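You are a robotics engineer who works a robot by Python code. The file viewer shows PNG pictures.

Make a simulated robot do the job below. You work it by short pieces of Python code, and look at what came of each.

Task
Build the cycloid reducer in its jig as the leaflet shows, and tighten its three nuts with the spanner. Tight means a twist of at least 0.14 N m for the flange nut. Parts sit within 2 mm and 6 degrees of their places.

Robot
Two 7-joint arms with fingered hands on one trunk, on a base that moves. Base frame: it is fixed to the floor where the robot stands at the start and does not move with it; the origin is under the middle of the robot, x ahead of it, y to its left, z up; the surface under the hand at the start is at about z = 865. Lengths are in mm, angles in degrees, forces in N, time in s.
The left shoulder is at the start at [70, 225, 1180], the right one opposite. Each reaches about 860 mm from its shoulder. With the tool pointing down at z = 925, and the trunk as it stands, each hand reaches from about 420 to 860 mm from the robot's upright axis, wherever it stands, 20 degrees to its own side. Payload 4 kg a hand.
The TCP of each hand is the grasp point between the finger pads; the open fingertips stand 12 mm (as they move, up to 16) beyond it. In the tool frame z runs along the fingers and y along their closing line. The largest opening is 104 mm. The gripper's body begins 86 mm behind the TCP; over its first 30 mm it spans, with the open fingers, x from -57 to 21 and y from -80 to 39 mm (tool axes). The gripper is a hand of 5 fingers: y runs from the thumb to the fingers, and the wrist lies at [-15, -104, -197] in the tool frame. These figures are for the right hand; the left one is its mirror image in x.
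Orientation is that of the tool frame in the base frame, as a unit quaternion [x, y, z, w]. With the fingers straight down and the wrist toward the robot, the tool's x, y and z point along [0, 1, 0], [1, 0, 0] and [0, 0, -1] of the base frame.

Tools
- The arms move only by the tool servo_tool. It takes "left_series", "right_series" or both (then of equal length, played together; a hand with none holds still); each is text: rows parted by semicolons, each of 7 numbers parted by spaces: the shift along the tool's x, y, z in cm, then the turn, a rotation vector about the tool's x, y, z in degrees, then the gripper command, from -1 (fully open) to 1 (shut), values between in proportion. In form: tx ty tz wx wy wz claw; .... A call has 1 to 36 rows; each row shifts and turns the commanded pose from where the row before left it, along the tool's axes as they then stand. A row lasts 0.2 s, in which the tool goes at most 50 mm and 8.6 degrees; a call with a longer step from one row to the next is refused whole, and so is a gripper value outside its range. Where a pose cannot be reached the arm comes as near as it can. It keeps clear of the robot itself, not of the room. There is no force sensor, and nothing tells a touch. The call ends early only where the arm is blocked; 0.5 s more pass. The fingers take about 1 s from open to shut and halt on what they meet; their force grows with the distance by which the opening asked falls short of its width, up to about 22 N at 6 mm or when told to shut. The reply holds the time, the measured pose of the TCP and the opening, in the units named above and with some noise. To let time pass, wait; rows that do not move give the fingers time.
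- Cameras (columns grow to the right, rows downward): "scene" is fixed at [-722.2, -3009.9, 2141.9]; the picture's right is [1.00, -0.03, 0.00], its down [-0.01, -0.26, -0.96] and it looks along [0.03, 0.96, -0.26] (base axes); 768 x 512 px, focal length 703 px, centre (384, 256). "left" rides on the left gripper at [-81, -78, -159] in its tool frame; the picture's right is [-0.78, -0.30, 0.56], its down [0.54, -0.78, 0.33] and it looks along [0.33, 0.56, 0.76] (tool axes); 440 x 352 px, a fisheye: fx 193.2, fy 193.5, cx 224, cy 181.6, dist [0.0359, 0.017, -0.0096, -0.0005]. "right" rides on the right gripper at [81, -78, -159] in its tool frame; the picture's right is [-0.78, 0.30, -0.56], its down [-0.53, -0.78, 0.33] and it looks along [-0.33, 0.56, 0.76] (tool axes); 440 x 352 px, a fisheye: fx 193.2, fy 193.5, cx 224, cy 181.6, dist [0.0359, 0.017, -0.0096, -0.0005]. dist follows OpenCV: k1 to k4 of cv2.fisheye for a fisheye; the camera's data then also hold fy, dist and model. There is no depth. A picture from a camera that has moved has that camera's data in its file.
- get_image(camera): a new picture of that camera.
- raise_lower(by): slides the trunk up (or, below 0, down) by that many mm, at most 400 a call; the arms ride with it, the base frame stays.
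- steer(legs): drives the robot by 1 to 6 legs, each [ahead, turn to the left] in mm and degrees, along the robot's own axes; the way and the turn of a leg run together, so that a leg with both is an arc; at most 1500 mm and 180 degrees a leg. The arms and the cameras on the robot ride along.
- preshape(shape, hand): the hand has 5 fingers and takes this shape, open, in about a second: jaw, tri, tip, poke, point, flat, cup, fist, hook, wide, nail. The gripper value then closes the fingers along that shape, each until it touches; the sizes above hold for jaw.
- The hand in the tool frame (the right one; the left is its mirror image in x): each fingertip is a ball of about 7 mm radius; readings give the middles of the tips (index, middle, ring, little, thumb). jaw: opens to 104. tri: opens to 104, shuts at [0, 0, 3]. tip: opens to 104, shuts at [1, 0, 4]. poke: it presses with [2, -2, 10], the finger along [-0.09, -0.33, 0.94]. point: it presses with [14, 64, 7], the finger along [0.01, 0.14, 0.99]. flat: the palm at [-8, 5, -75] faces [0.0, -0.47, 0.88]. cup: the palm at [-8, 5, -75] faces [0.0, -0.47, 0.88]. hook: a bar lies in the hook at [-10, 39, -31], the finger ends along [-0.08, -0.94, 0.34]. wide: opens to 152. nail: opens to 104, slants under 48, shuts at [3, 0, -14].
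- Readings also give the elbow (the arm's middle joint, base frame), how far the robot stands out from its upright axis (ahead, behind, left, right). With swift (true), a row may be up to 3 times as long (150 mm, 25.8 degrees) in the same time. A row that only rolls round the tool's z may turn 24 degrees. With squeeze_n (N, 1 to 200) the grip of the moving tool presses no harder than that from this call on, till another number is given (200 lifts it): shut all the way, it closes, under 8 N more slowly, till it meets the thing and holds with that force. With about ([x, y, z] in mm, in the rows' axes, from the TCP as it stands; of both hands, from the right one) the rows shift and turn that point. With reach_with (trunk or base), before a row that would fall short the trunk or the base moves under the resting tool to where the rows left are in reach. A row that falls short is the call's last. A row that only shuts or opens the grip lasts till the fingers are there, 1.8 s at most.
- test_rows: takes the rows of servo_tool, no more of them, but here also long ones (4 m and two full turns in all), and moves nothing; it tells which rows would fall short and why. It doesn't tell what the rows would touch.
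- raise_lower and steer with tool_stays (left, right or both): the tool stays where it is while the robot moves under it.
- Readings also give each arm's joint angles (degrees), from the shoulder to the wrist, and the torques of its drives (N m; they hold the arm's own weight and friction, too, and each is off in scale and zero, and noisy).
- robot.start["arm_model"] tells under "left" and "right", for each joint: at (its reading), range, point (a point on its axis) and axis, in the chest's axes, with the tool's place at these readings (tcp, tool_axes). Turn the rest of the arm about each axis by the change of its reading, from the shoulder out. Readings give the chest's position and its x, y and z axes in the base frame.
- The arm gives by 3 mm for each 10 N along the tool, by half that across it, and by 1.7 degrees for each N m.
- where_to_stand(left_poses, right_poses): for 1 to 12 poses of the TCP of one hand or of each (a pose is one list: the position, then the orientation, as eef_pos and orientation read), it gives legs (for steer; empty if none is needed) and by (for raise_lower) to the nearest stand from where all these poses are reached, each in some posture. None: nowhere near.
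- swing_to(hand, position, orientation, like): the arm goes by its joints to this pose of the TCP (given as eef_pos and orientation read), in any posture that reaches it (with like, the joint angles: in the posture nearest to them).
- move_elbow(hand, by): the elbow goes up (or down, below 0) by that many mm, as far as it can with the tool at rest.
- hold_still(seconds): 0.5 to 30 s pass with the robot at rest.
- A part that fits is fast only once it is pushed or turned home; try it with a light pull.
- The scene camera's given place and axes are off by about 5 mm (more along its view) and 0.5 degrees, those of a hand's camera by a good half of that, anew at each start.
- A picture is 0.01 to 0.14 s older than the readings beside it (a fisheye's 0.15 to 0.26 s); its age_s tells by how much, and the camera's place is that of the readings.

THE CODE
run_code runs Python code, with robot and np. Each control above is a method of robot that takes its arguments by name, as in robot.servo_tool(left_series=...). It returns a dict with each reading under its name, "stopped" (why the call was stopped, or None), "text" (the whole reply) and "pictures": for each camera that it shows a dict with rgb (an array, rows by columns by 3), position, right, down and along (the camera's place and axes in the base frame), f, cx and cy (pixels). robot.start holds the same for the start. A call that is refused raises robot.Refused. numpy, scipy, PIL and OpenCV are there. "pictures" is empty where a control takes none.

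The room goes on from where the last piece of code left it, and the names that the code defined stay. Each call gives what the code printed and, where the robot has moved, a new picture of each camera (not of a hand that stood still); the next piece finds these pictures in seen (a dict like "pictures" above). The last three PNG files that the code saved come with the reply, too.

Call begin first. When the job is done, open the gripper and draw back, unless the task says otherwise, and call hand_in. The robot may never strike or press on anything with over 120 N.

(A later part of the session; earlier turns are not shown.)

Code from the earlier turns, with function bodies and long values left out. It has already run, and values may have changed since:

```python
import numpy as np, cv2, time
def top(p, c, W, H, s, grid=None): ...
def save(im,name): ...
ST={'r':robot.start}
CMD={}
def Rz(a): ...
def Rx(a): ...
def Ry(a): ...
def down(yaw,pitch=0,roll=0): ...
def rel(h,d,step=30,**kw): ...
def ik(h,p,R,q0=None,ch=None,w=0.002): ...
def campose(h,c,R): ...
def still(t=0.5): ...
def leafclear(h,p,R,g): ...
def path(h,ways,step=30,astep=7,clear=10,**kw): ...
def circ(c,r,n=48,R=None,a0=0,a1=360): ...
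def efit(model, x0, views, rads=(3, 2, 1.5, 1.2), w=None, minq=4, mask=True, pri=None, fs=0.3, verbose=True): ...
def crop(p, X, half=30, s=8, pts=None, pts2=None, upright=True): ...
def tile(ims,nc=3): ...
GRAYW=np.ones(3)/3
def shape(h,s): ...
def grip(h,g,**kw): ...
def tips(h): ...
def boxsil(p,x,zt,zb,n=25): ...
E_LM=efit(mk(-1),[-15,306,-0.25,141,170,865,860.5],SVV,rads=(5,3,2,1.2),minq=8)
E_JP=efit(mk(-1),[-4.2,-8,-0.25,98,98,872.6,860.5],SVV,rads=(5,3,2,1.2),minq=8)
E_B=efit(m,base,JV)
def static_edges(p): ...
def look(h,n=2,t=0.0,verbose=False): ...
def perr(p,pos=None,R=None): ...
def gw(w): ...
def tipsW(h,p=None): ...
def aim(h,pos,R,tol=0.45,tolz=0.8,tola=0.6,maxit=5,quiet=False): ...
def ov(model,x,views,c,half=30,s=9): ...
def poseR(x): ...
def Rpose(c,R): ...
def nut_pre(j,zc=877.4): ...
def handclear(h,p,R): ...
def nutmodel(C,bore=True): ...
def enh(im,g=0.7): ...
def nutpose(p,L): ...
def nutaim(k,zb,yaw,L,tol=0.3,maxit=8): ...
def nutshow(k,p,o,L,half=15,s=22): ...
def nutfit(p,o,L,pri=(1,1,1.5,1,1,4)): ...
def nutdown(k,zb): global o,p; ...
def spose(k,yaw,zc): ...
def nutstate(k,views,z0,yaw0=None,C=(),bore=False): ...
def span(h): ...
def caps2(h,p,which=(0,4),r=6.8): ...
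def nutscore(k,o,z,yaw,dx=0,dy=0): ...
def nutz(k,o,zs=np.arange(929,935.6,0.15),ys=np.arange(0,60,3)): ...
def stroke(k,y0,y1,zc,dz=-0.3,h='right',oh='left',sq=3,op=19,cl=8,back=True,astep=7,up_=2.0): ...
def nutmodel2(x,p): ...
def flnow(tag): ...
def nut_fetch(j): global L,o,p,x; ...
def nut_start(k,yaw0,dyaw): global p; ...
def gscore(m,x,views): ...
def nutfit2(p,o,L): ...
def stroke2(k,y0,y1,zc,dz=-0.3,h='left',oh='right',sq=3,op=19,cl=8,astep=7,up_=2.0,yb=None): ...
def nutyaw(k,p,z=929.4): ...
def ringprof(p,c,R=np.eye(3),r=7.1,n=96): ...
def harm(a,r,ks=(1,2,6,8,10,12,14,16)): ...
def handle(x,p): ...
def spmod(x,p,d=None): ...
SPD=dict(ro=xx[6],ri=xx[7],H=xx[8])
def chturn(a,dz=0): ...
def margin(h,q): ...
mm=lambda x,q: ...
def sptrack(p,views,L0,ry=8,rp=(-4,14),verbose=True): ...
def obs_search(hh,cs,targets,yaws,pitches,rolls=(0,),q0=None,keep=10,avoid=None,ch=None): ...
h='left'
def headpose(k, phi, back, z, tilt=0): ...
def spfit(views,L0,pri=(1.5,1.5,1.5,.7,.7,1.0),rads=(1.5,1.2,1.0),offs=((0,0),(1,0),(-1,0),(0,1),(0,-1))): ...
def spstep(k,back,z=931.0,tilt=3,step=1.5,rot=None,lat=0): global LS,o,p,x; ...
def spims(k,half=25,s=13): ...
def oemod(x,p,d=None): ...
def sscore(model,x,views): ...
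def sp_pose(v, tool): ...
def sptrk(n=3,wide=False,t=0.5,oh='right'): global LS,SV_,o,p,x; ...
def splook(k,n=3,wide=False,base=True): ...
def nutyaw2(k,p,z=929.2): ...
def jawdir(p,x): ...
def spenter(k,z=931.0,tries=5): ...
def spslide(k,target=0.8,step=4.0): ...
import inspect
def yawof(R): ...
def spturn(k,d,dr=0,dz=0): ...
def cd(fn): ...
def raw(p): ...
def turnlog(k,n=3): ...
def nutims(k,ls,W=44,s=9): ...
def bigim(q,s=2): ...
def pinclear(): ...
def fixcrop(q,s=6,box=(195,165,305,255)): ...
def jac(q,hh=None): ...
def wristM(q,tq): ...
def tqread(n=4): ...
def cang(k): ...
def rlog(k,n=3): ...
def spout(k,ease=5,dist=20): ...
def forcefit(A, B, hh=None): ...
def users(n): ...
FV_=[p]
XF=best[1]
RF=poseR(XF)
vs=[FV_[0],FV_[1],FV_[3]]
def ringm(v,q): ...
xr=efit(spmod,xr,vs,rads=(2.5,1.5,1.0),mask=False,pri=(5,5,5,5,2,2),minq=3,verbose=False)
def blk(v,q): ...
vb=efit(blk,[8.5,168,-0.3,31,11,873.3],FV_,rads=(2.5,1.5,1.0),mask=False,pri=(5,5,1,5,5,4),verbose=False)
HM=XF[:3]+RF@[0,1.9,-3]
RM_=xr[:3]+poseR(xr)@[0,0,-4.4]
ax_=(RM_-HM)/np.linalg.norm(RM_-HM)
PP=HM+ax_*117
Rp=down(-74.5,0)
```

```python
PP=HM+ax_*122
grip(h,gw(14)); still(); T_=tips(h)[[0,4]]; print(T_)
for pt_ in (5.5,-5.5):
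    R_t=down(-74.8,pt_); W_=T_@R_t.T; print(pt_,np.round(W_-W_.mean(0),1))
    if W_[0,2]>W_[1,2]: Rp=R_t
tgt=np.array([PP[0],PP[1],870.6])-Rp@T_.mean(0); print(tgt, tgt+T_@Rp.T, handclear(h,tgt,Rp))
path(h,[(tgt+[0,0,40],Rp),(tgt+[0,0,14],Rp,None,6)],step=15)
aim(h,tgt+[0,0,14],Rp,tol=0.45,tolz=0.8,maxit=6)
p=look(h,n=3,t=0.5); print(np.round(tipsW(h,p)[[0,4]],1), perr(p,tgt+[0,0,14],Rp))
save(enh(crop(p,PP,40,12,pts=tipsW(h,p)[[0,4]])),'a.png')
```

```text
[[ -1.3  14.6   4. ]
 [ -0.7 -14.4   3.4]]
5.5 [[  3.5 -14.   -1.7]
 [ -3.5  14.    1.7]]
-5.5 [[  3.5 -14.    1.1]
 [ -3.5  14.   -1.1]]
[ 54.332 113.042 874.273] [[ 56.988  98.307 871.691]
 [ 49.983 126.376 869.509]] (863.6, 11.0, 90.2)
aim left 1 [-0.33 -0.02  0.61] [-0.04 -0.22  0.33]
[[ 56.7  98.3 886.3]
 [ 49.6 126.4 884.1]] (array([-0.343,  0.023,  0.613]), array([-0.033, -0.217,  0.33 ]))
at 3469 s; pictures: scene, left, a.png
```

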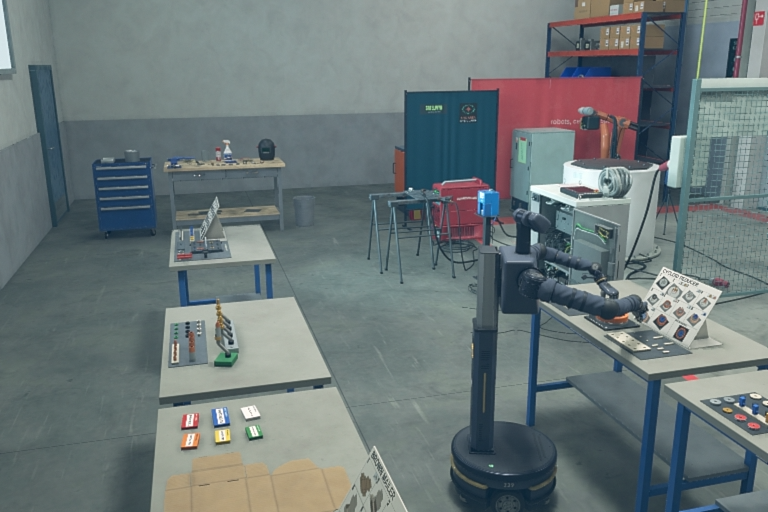

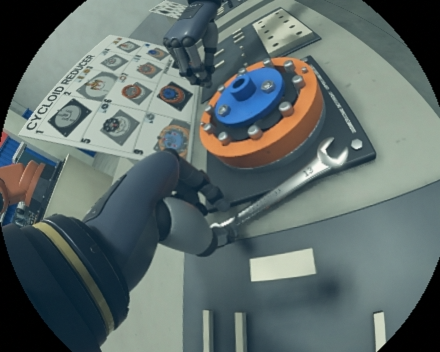

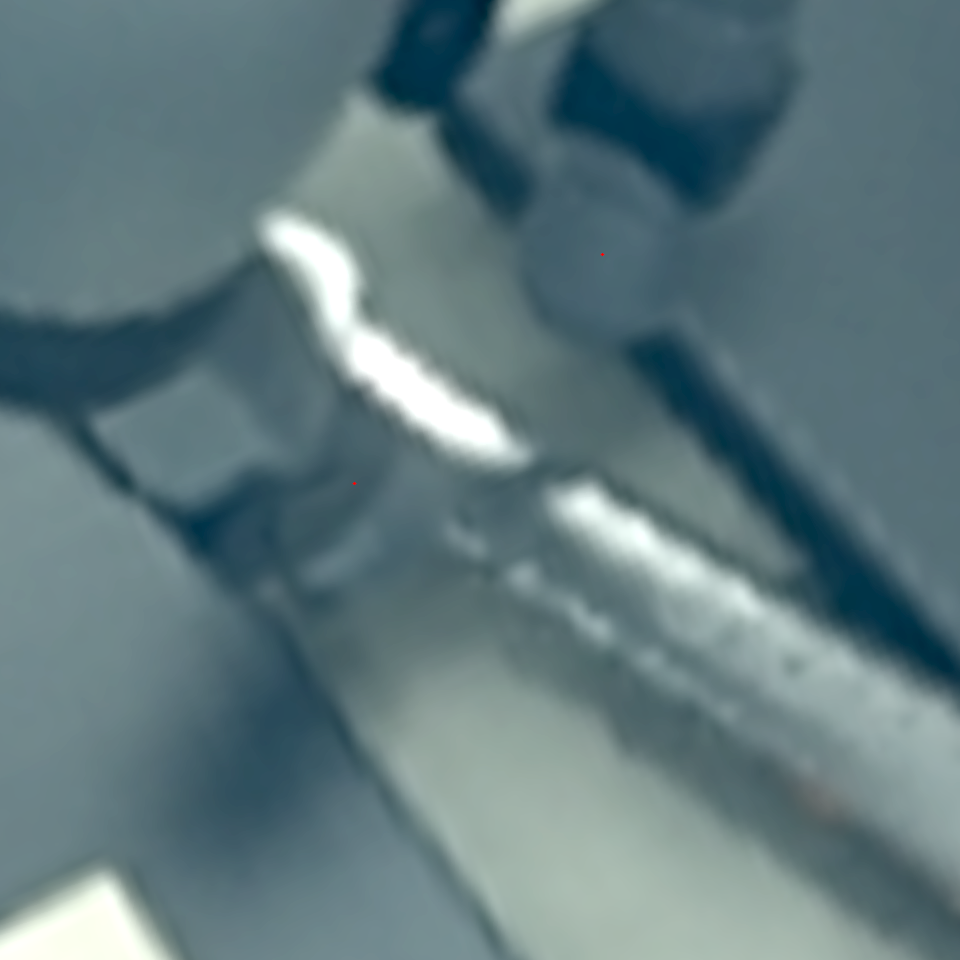

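```python
c=CMD[h][0].copy()
for dz in (-9,-3,-2.6):
    rel(h,[0,0,dz],step=2); p=look(h,n=2,t=0.5); print(np.round(tipsW(h,p)[[0,4]],1).tolist(), np.round(perr(p,tgt,Rp)[0],1), tips(h)[[0,4]].tolist(), np.round(wristM(p['r'][h+'_joint angles'],p['r'][h+'_joint torques']),2))
save(enh(crop(p,PP,40,12,pts=tipsW(h,p)[[0,4]])),'a.png')
```

```text
[[55.3, 98.3, 877.0], [48.1, 126.3, 874.7]] [-1.8 -0.1  5.3] [[-1.3, 14.6, 4.0], [-0.7, -14.4, 3.4]] [-0.86  0.05  0.  ]
[[56.2, 100.6, 873.6], [49.9, 126.9, 872.0]] [-0.5  0.3  2.3] [[-1.1, 12.5, 4.2], [-0.2, -14.5, 3.1]] [-0.92  0.16 -0.06]
[[57.5, 100.3, 872.4], [50.6, 126.5, 871.4]] [-0.3  0.2  1.3] [[-0.2, 13.1, 4.5], [0.2, -14.0, 2.8]] [-0.59  0.07 -0.02]
at 3473 s; pictures: scene, left, a.png
```

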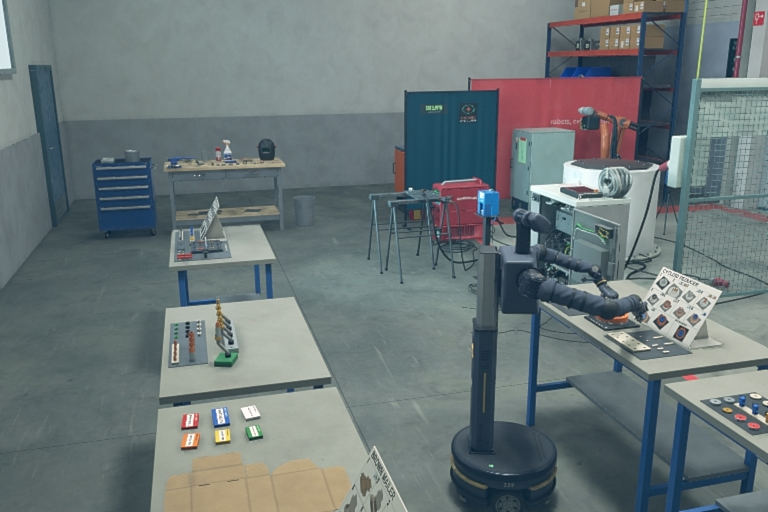

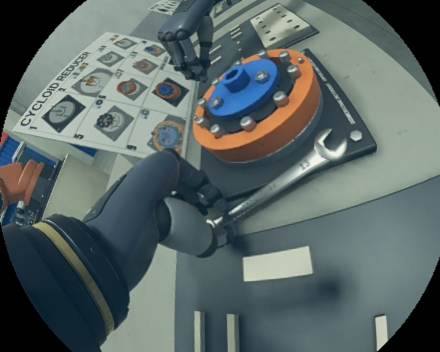

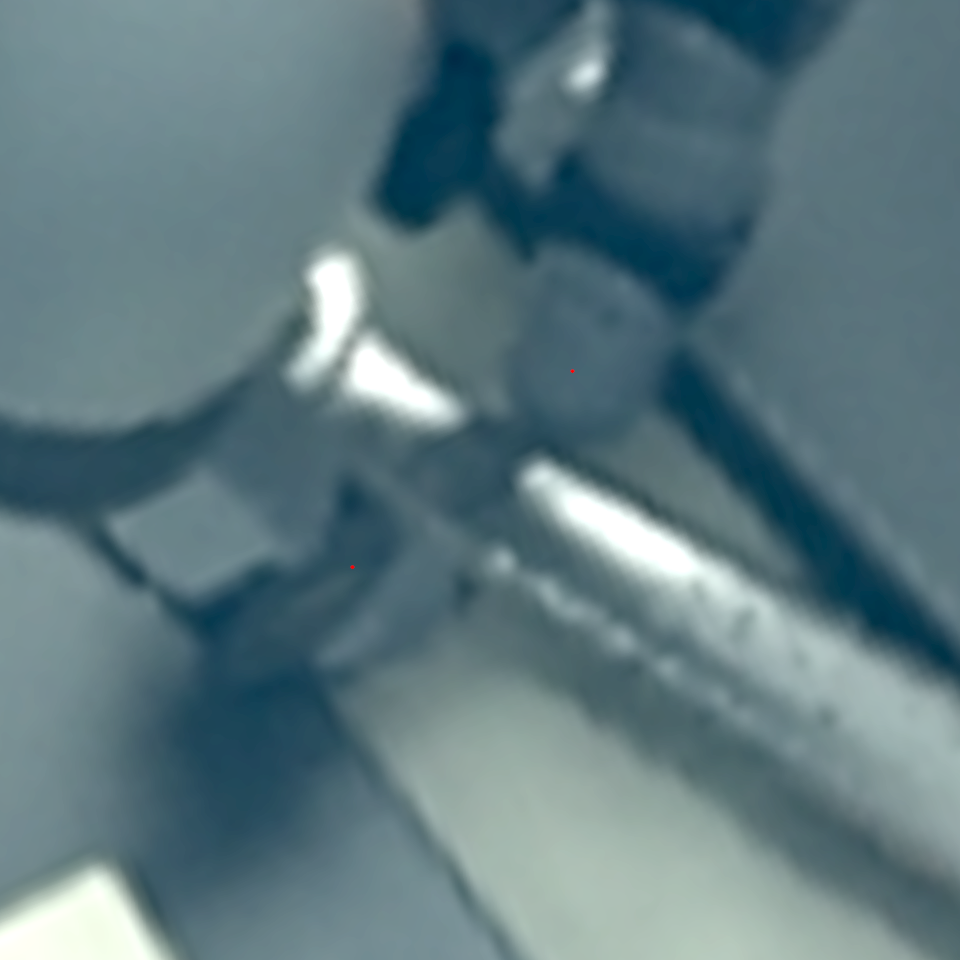

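```python
grip(h,1,squeeze_n=5); still(); p=look(h,n=2); print(np.round(tipsW(h,p)[[0,4]],1).tolist(), span(h)); pa=p
rel(h,[0,0,9],step=1.5); p=look(h,n=2,t=0.5); print(np.round(tipsW(h,p)[[0,4]],1).tolist(), span(h))
save(tile([enh(crop(q,PP-ax_*30,70,6,pts=tipsW(h,q)[[0,4]])) for q in (pa,p)],2),'a.png')
```

```text
[[56.2, 102.2, 871.1], [50.4, 124.5, 870.7]] 22.9
[[52.5, 109.7, 879.4], [52.3, 119.3, 879.2]] 9.3
at 3477 s; pictures: scene, left, a.png
```

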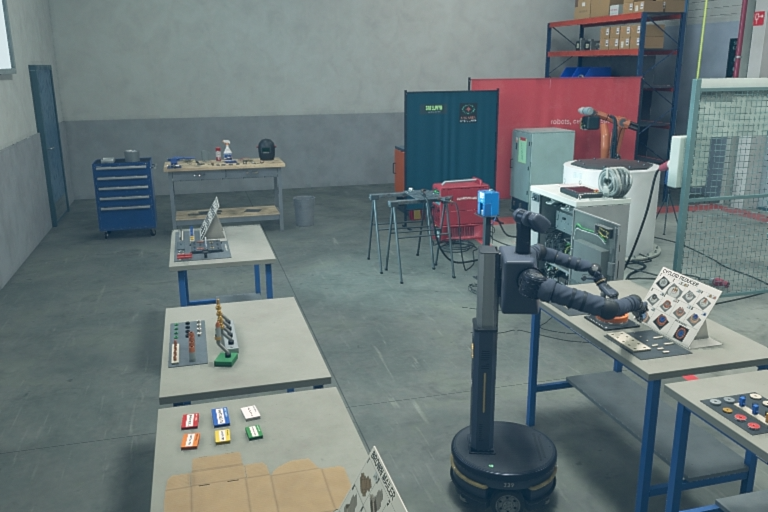

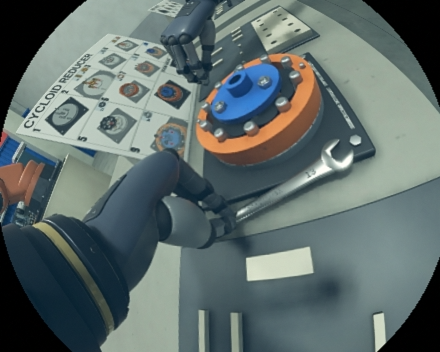

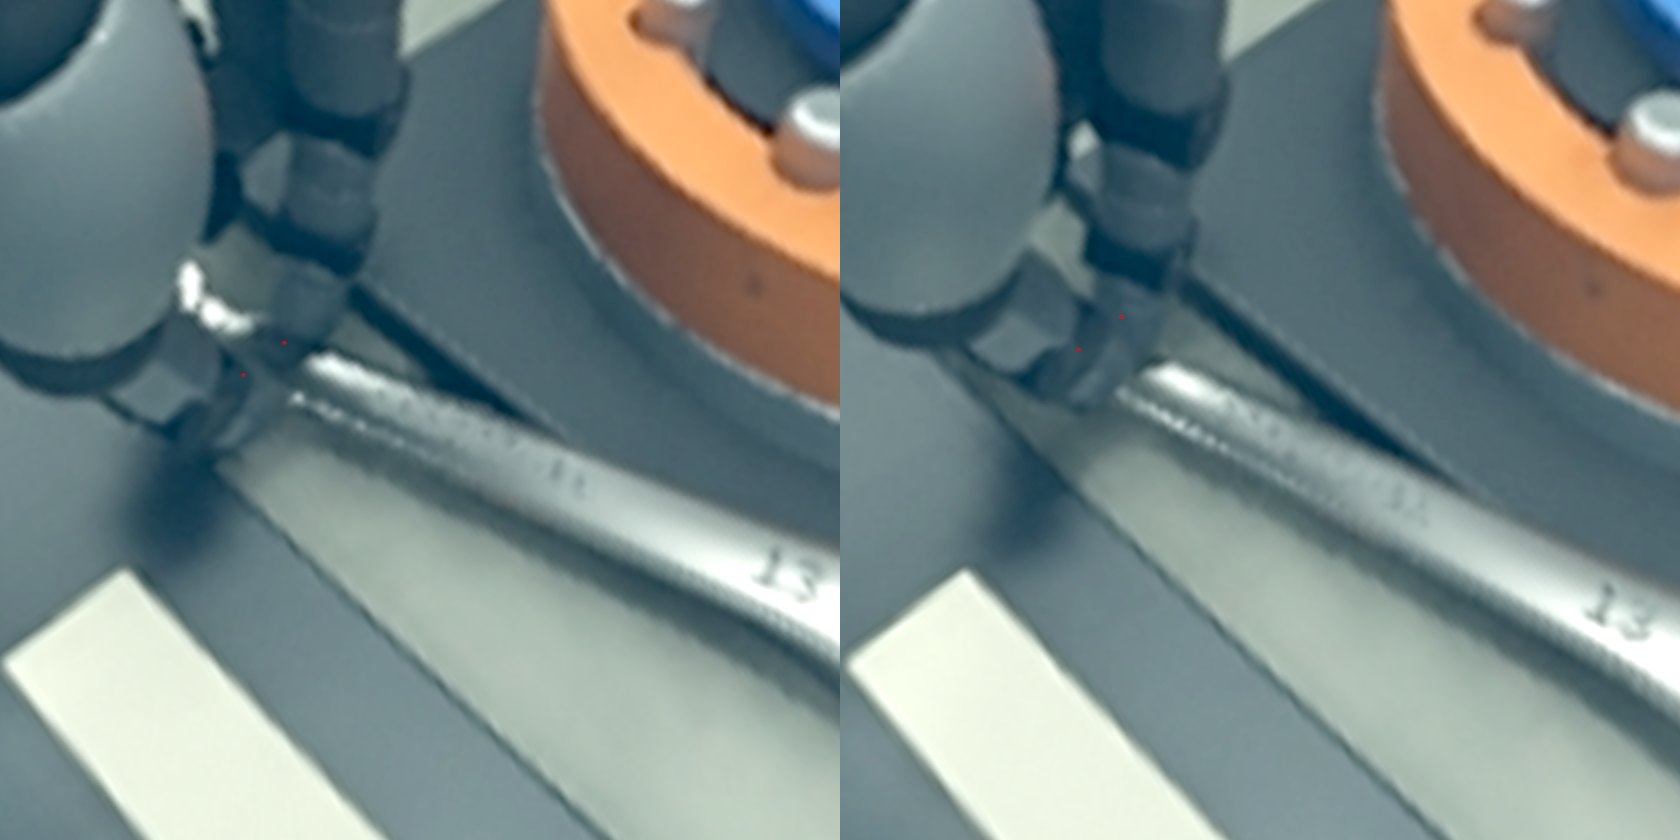

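```python
rel(h,[0,0,40],step=10)
GV=[]
for cpos,yw in (([10,150,1100],-60),([-30,90,1105],-30)):
    pp_,RR_=campose(h,cpos,down(yw)); path(h,[([*CMD[h][0][:2],max(CMD[h][0][2],945)],None),(pp_,RR_)],step=20); GV.append(look(h,n=3,t=0.5))
    if len(GV)==1: shape(h,'poke'); still(); print(tips(h))
xr=efit(spmod,xr,GV,rads=(2.5,1.5,1.0),mask=False,pri=(3,3,1,3,1,1),minq=3,verbose=False); print(np.round(xr,1))
XF=efit(oemod,XF,GV,rads=(2.5,1.5,1.0),mask=False,pri=(3,3,1,3,1,1),minq=3,verbose=False); print(np.round(XF,1))
save(tile(ov(spmod,xr,GV,xr[:3],30,9)+ov(oemod,XF,GV,XF[:3],30,9),2),'a.png')
for X_ in (80,170,265):
    print(X_,ik(h,np.array([X_,113,880.]),down(-30)),leafclear(h,np.array([X_,113,880.]),down(-30),-1))
print(ik(h,np.array([185,113,870.]),down(-90)),leafclear(h,np.array([185,113,870.]),down(-90),0.5))
```

```text
[[ -2.2   0.    3. ]
 [  9.6  -2.5 -47.1]
 [ 25.3  -6.9 -55.2]
 [ 37.5  -7.8 -61.7]
 [ -6.1  -3.3 -40.9]]
[  77.8  118.5  872.   -12.3    2.5 -167. ]
[-62.2  80.2 881.2 -13.7   0.8  18.3]
80 (array([ 60.8,  65.3, -72. ,  98.6,  60.3, -49.2,  28.2]), 0.0) 45.69294674224529
170 (array([ 65.3,  53.4, -70.5,  74. ,  70.3, -48.8,  10. ]), 0.0) 44.63407981709258
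265 (array([ 71.7,  31.8, -60.7,  29.9,  78.2, -50.7, -21. ]), 0.0) 43.96262203646724
(array([ 76.2,  25.3, -56.7,   7.3,  98.8, -82.3, -96. ]), 6.67) 28.271274030963014
at 3485 s; pictures: scene, left, a.png
```

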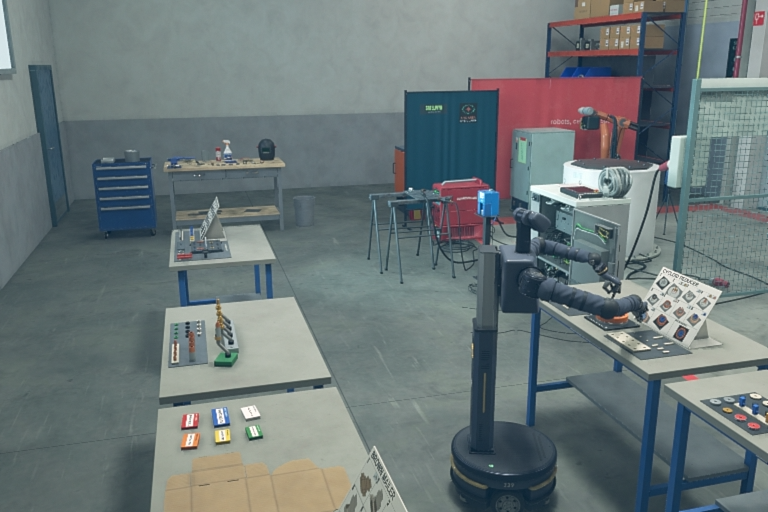

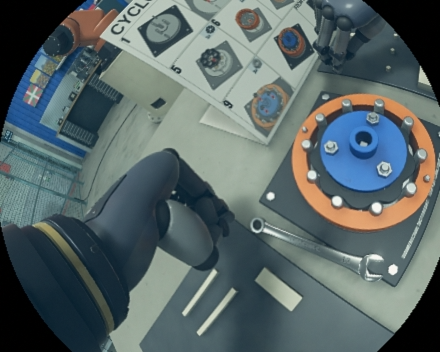

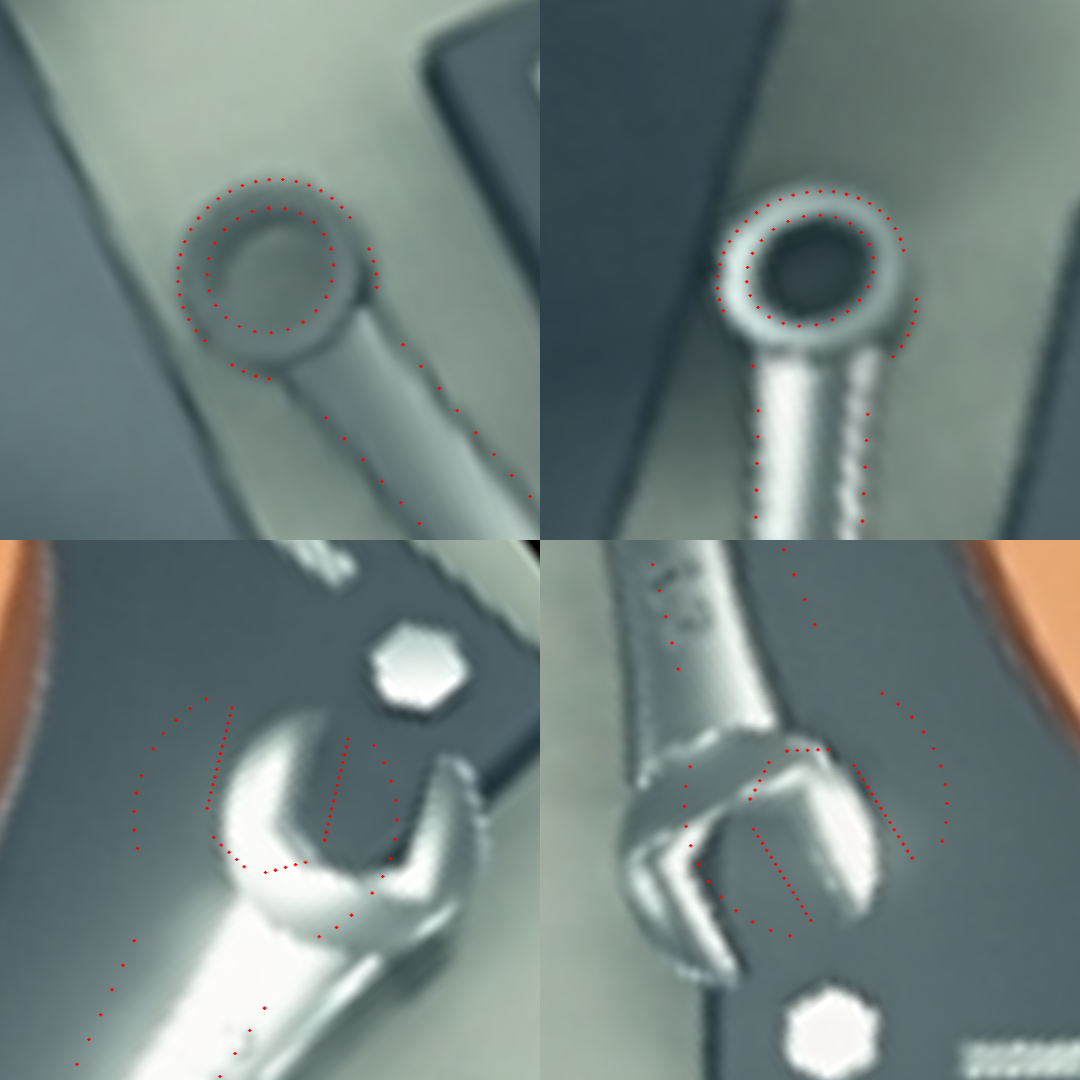

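```python
for pp_,yw in (([225,112,880],-20),([250,181,880],-20),([180,143,865],-61),([185,135,865],-70)):
    print(pp_,ik(h,np.array(pp_,float),down(yw)))
Rk=down(-20); TIP=tips(h)[0]
tgt=np.array([xr[0],xr[1],886.])-Rk@TIP
path(h,[(tgt+[0,0,50],Rk),(tgt,Rk,None,8)],step=20)
aim(h,tgt,Rk,tol=0.6,tolz=1,maxit=4)
def tipst():
    global p
    p=look(h,n=2,t=0.5); q_=p['r'][h+'_joint angles']
    print('tip',np.round(tipsW(h,p)[0],1),'lag',np.round(p['tool'][0]-CMD[h][0],1),'tool',tips(h)[0],'M',np.round(wristM(q_,p['r'][h+'_joint torques']),2),'tq',p['r'][h+'_joint torques'][:4])
tipst()
for i in range(5):
    rel(h,[0,0,-4 if i==0 else -2],step=2); tipst()
save(enh(crop(p,xr[:3],35,12,pts=tipsW(h,p)[[0]])),'a.png')
```

```text
[225, 112, 880] (array([ 68.8,  44.1, -70.4,  57.8,  66.5, -49.6,  13.9]), 0.0)
[250, 181, 880] (array([ 68.7,  44.2, -65.7,  45. ,  75.3, -48.7,  -3.9]), 0.0)
[180, 143, 865] (array([ 60.3,  45.4, -52.1,  50.2,  92.4, -62.9, -51.1]), 0.0)
[185, 135, 865] (array([ 64.1,  40. , -51.3,  39.1,  94.5, -69.3, -65. ]), 0.0)
aim left 2 [-0.52  0.01 -0.32] [ 0.01  0.01 -0.09]
tip [ 77.3 118.5 885.7] lag [0. 0. 0.] tool [-2.2  0.   3. ] M [-0.61 -0.16  0.18] tq [14.28, 4.74, 4.31, 1.07]
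tip [ 77.2 118.8 881.9] lag [-0.1  0.3  0.2] tool [-2.2  0.   3. ] M [-0.59 -0.2   0.22] tq [14.25, 4.79, 4.18, 1.46]
tip [ 77.4 118.8 879.6] lag [ 0.1  0.3 -0.1] tool [-2.2  0.   3. ] M [-0.61 -0.17  0.21] tq [13.91, 4.7, 4.25, 1.34]
tip [ 77.2 118.9 877.7] lag [-0.1  0.4  0. ] tool [-2.2  0.   3. ] M [-0.64 -0.15  0.14] tq [13.92, 4.27, 4.33, 1.23]
tip [ 77.8 118.5 875.6] lag [-0.1 -0.6 -0.2] tool [-1.5  0.3  2.9] M [-0.69 -0.15  0.18] tq [13.67, 5.1, 4.14, 1.56]
tip [ 79.8 118.  874. ] lag [0.2 0.5 0.6] tool [-2.4  2.5  3.2] M [-0.59 -0.12  0.21] tq [14.09, 4.96, 4.07, 1.32]
at 3496 s; pictures: scene, left, a.png
```

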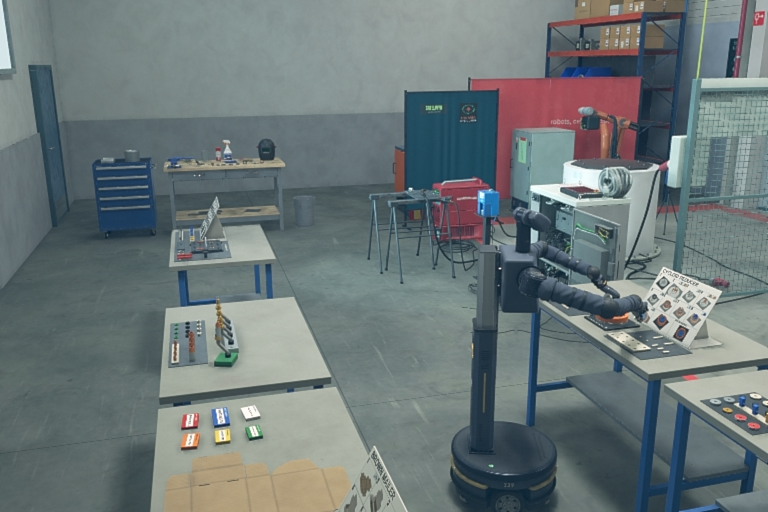

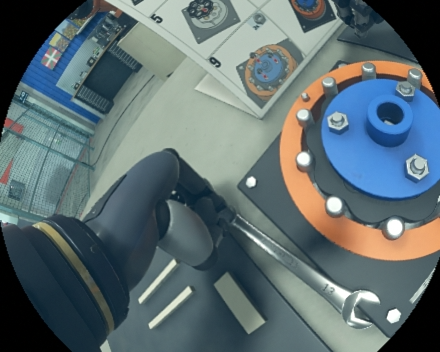

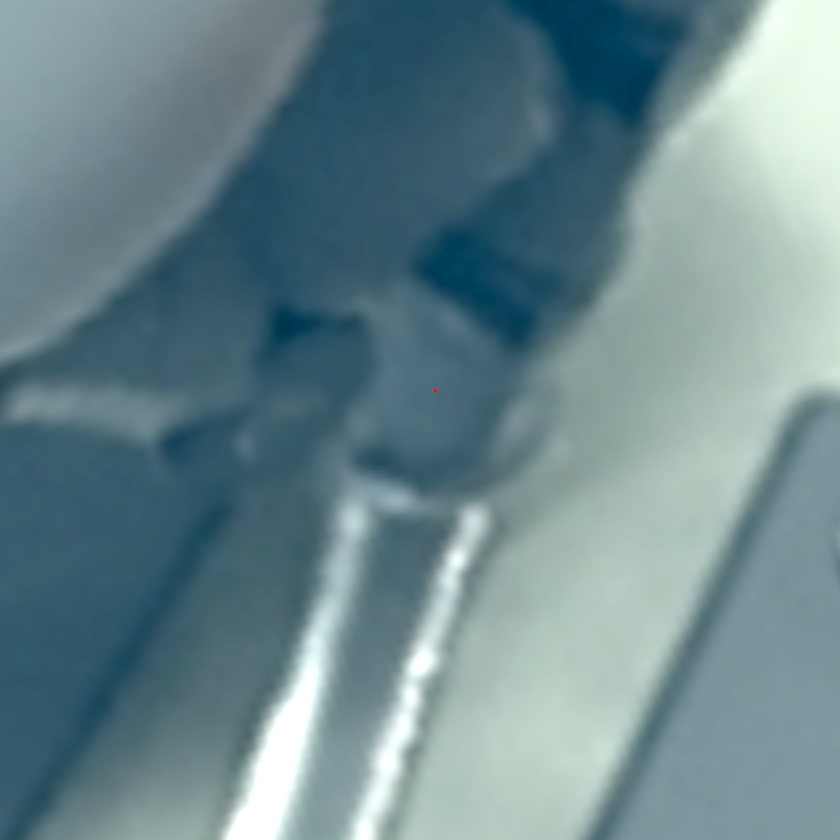

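```python
rel(h,[0,0,-0.8],step=2); tipst(); pa=p
rel(h,[25,-4,0],step=3); tipst()
save(tile([enh(top(q,np.array([40,110,868.]),140,280,3,grid=20)) for q in (pa,p)],2),'a.png')
```

```text
tip [ 76.4 119.  874. ] lag [0.8 0.7 0. ] tool [-2.9 -1.5  1.9] M [-0.51 -0.18  0.19] tq [14.02, 4.69, 3.93, 1.26]
tip [102.6 113.5 873.5] lag [-0.4 -1.3  0.2] tool [-1.7  0.5  2.6] M [-0.58 -0.17  0.23] tq [14.6, 5.21, 4.07, 1.36]
at 3500 s; pictures: scene, left, a.png
```

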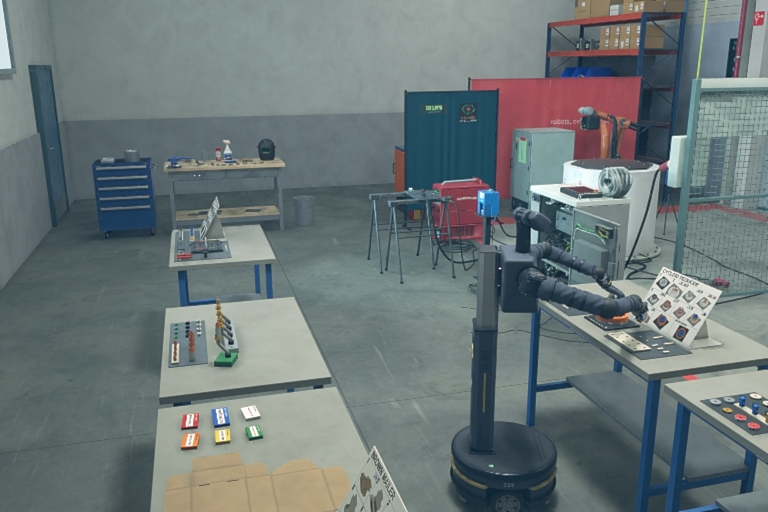

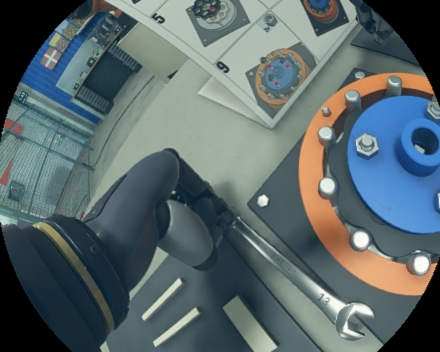

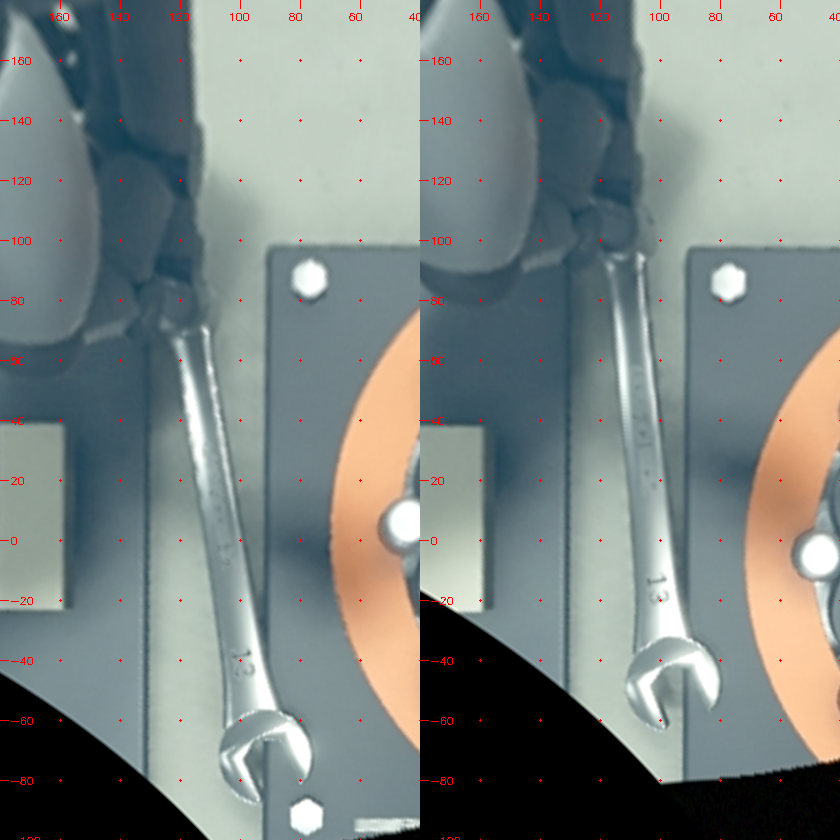

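```python
DV=[]
for tx,ty in ((140,113),(180,113),(222,113)):
    tw_=tipsW(h,p)[0]; rel(h,[tx-tw_[0],ty-tw_[1],np.clip(873.3-tw_[2],-0.7,0.7)],step=4); tipst(); DV.append(p)
save(tile([enh(top(q,np.array([tipsW(h,q)[0,0]-65,110,866.]),140,240,3,grid=20)) for q in DV],3),'a.png')
```

```text
tip [143.  110.3 873.2] lag [-0.3 -1.8  0.6] tool [-2.8  4.   3.1] M [-0.68 -0.11  0.11] tq [15.46, 4.59, 3.89, 0.98]
tip [178.9 115.1 872.8] lag [ 0.2 -1.2  0.2] tool [-1.8  2.   3.2] M [-0.74 -0.14  0.13] tq [17.18, 4.32, 3.82, 0.9]
tip [217.7 112.5 874.9] lag [-0.7 -1.5  1.1] tool [-3.2 -1.1  2.6] M [-0.82 -0.18  0.19] tq [18.63, 4.51, 3.65, 0.75]
at 3510 s; pictures: scene, left, a.png
```

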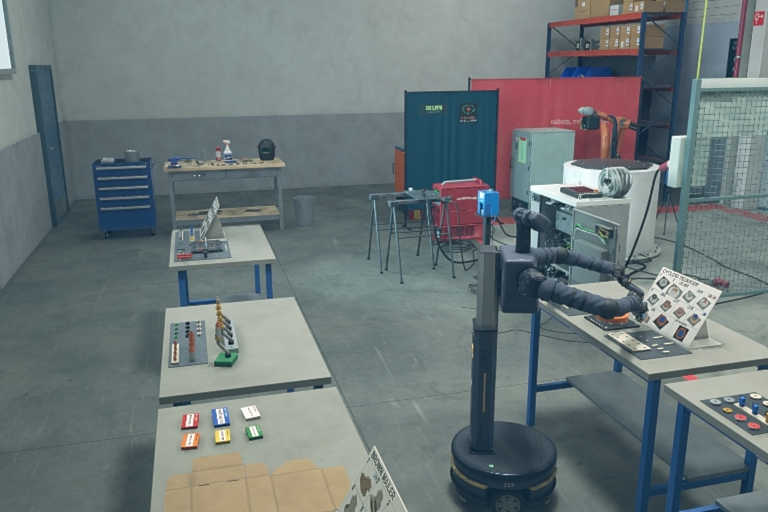

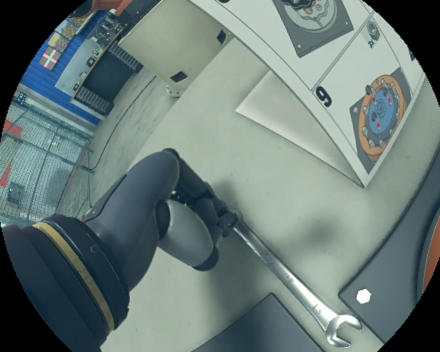

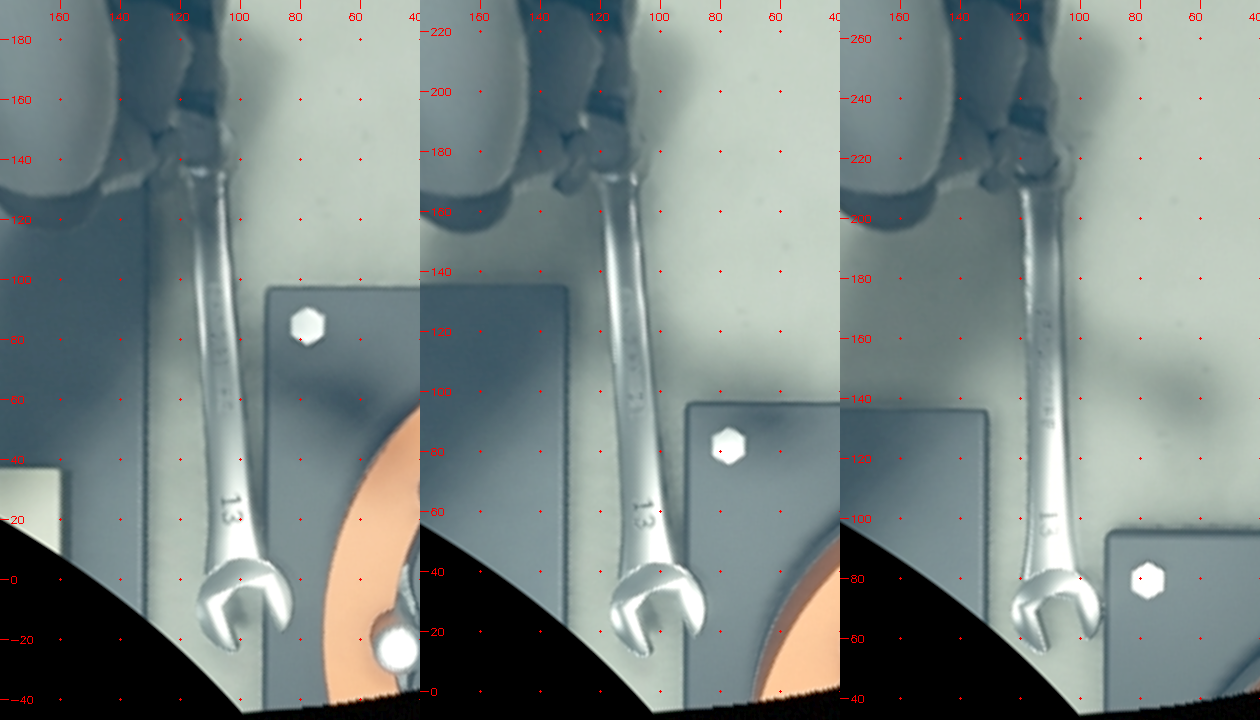

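```python
DV=[]
for tx,ty in ((236,120),(248,150),(256,184)):
    tw_=tipsW(h,p)[0]; rel(h,[tx-tw_[0],ty-tw_[1],np.clip(873.3-tw_[2],-0.9,0.7)],step=4); tipst(); DV.append(p)
rel(h,[0,0,14],step=2); p=look(h,n=2,t=0.5); DV.append(p)
save(tile([enh(top(q,np.array([175,140,865.]),160,220,2.8,grid=20)) for q in DV],4),'a.png')
```

```text
tip [238.9 120.6 873. ] lag [ 0.1 -1.5  0.5] tool [-1.9  0.6  3. ] M [-0.9  -0.15  0.21] tq [18.9, 4.94, 2.59, 0.8]
tip [246.6 150.6 873.2] lag [ 0.4 -1.   0.6] tool [-2.4 -1.   3.2] M [-0.9  -0.09  0.13] tq [19.0, 4.77, 2.81, 0.65]
loc 108 pts 0 edges 15 med 0.04 in 1.00 d [-0.45 -0.78  0.06  0.02 -0.01 -0.02] sd [0.28 0.28 0.8 ]
tip [255.3 183.6 871.3] lag [-0.3 -1.3 -1.4] tool [-2.4 -1.   3.2] M [-0.8  -0.03  0.06] tq [18.76, 4.86, 2.29, 1.02]
loc 109 pts 0 edges 17 med 0.04 in 0.94 d [ 0.4   0.22  0.1  -0.    0.01  0.02] sd [0.29 0.29 0.79]
at 3520 s; pictures: scene, left, a.png
```

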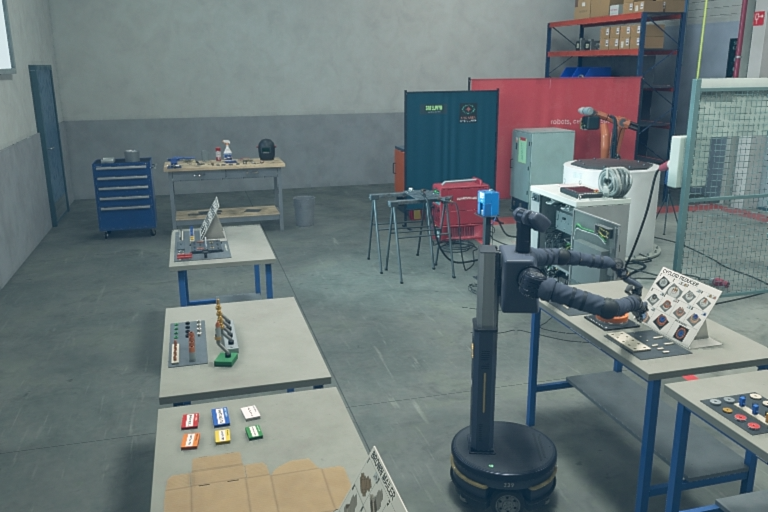

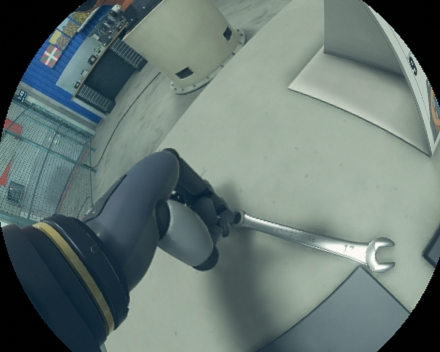

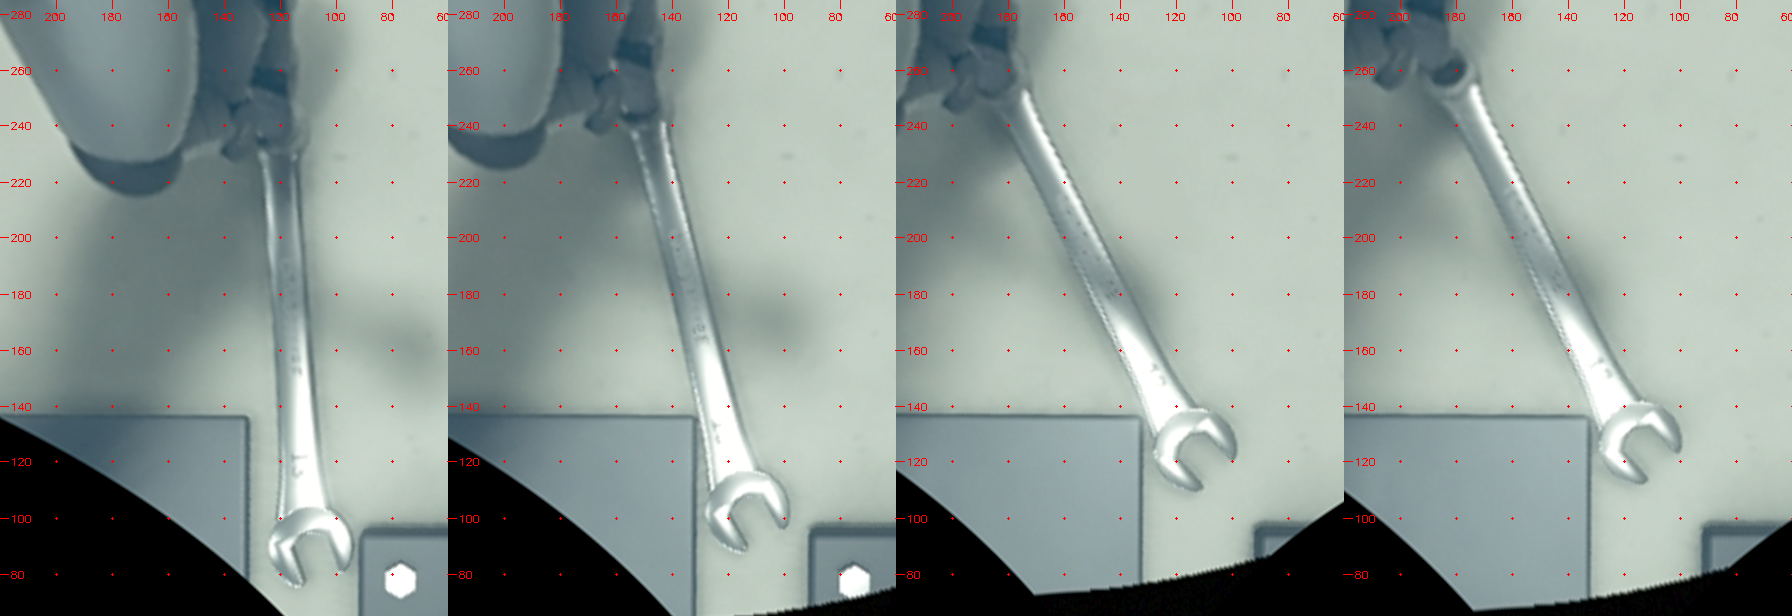

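```python
rel(h,[0,0,50],step=15)
GV=[]
for cpos,yw in (([95,130,1090],-30),([85,200,1085],-62)):
    pp_,RR_=campose(h,cpos,down(yw)); path(h,[(pp_,RR_)],step=20); GV.append(look(h,n=3,t=0.5)); print(pp_,GV[-1]['locinfo'])
XF=efit(oemod,Rpose(np.array([126,113,866.5]),Rz(28)),GV,rads=(2.5,1.5,1.0),mask=False,pri=(3,3,.7,.5,.5,3),minq=3,verbose=False); print(np.round(XF,1))
xr=efit(spmod,Rpose(np.array([257,183,869.3]),Rz(208)),GV[:1],rads=(2.5,1.5,1.0),mask=False,pri=(3,3,.3,.3,.3,2),minq=3,verbose=False); print(np.round(xr,1))
save(tile(ov(oemod,XF,GV,XF[:3]+[22,12,0],50,7)+ov(spmod,xr,GV,xr[:3],50,7),2),'a.png')
shape(h,'nail'); grip(h,gw(22),squeeze_n=5); still(); print(tips(h), ST['r'][h+'_opening'])
```

```text
[203.05  161.148 931.   ] pts 24 edges 109 med 0.09 in 0.99 d [0.41 0.1  1.42 0.04 0.01 0.03] sd [0.21 0.2  0.17]
[193.138 169.157 926.   ] pts 46 edges 168 med 0.11 in 0.95 d [-0.2  -0.07  0.29 -0.07 -0.09  0.08] sd [0.17 0.12 0.22]
[125.3 114.6 869.5   0.3  -1.3  25.7]
[ 257.4  182.4  869.3   -0.    -0.  -152.1]
[[ -3.1  18.9 -13.7]
 [  8.6  -3.9 -46.6]
 [ 25.1  -7.2 -54.8]
 [ 36.2  -7.4 -61.5]
 [ -1.8 -19.5 -15.1]] 22.1
at 3528 s; pictures: scene, left, a.png
```

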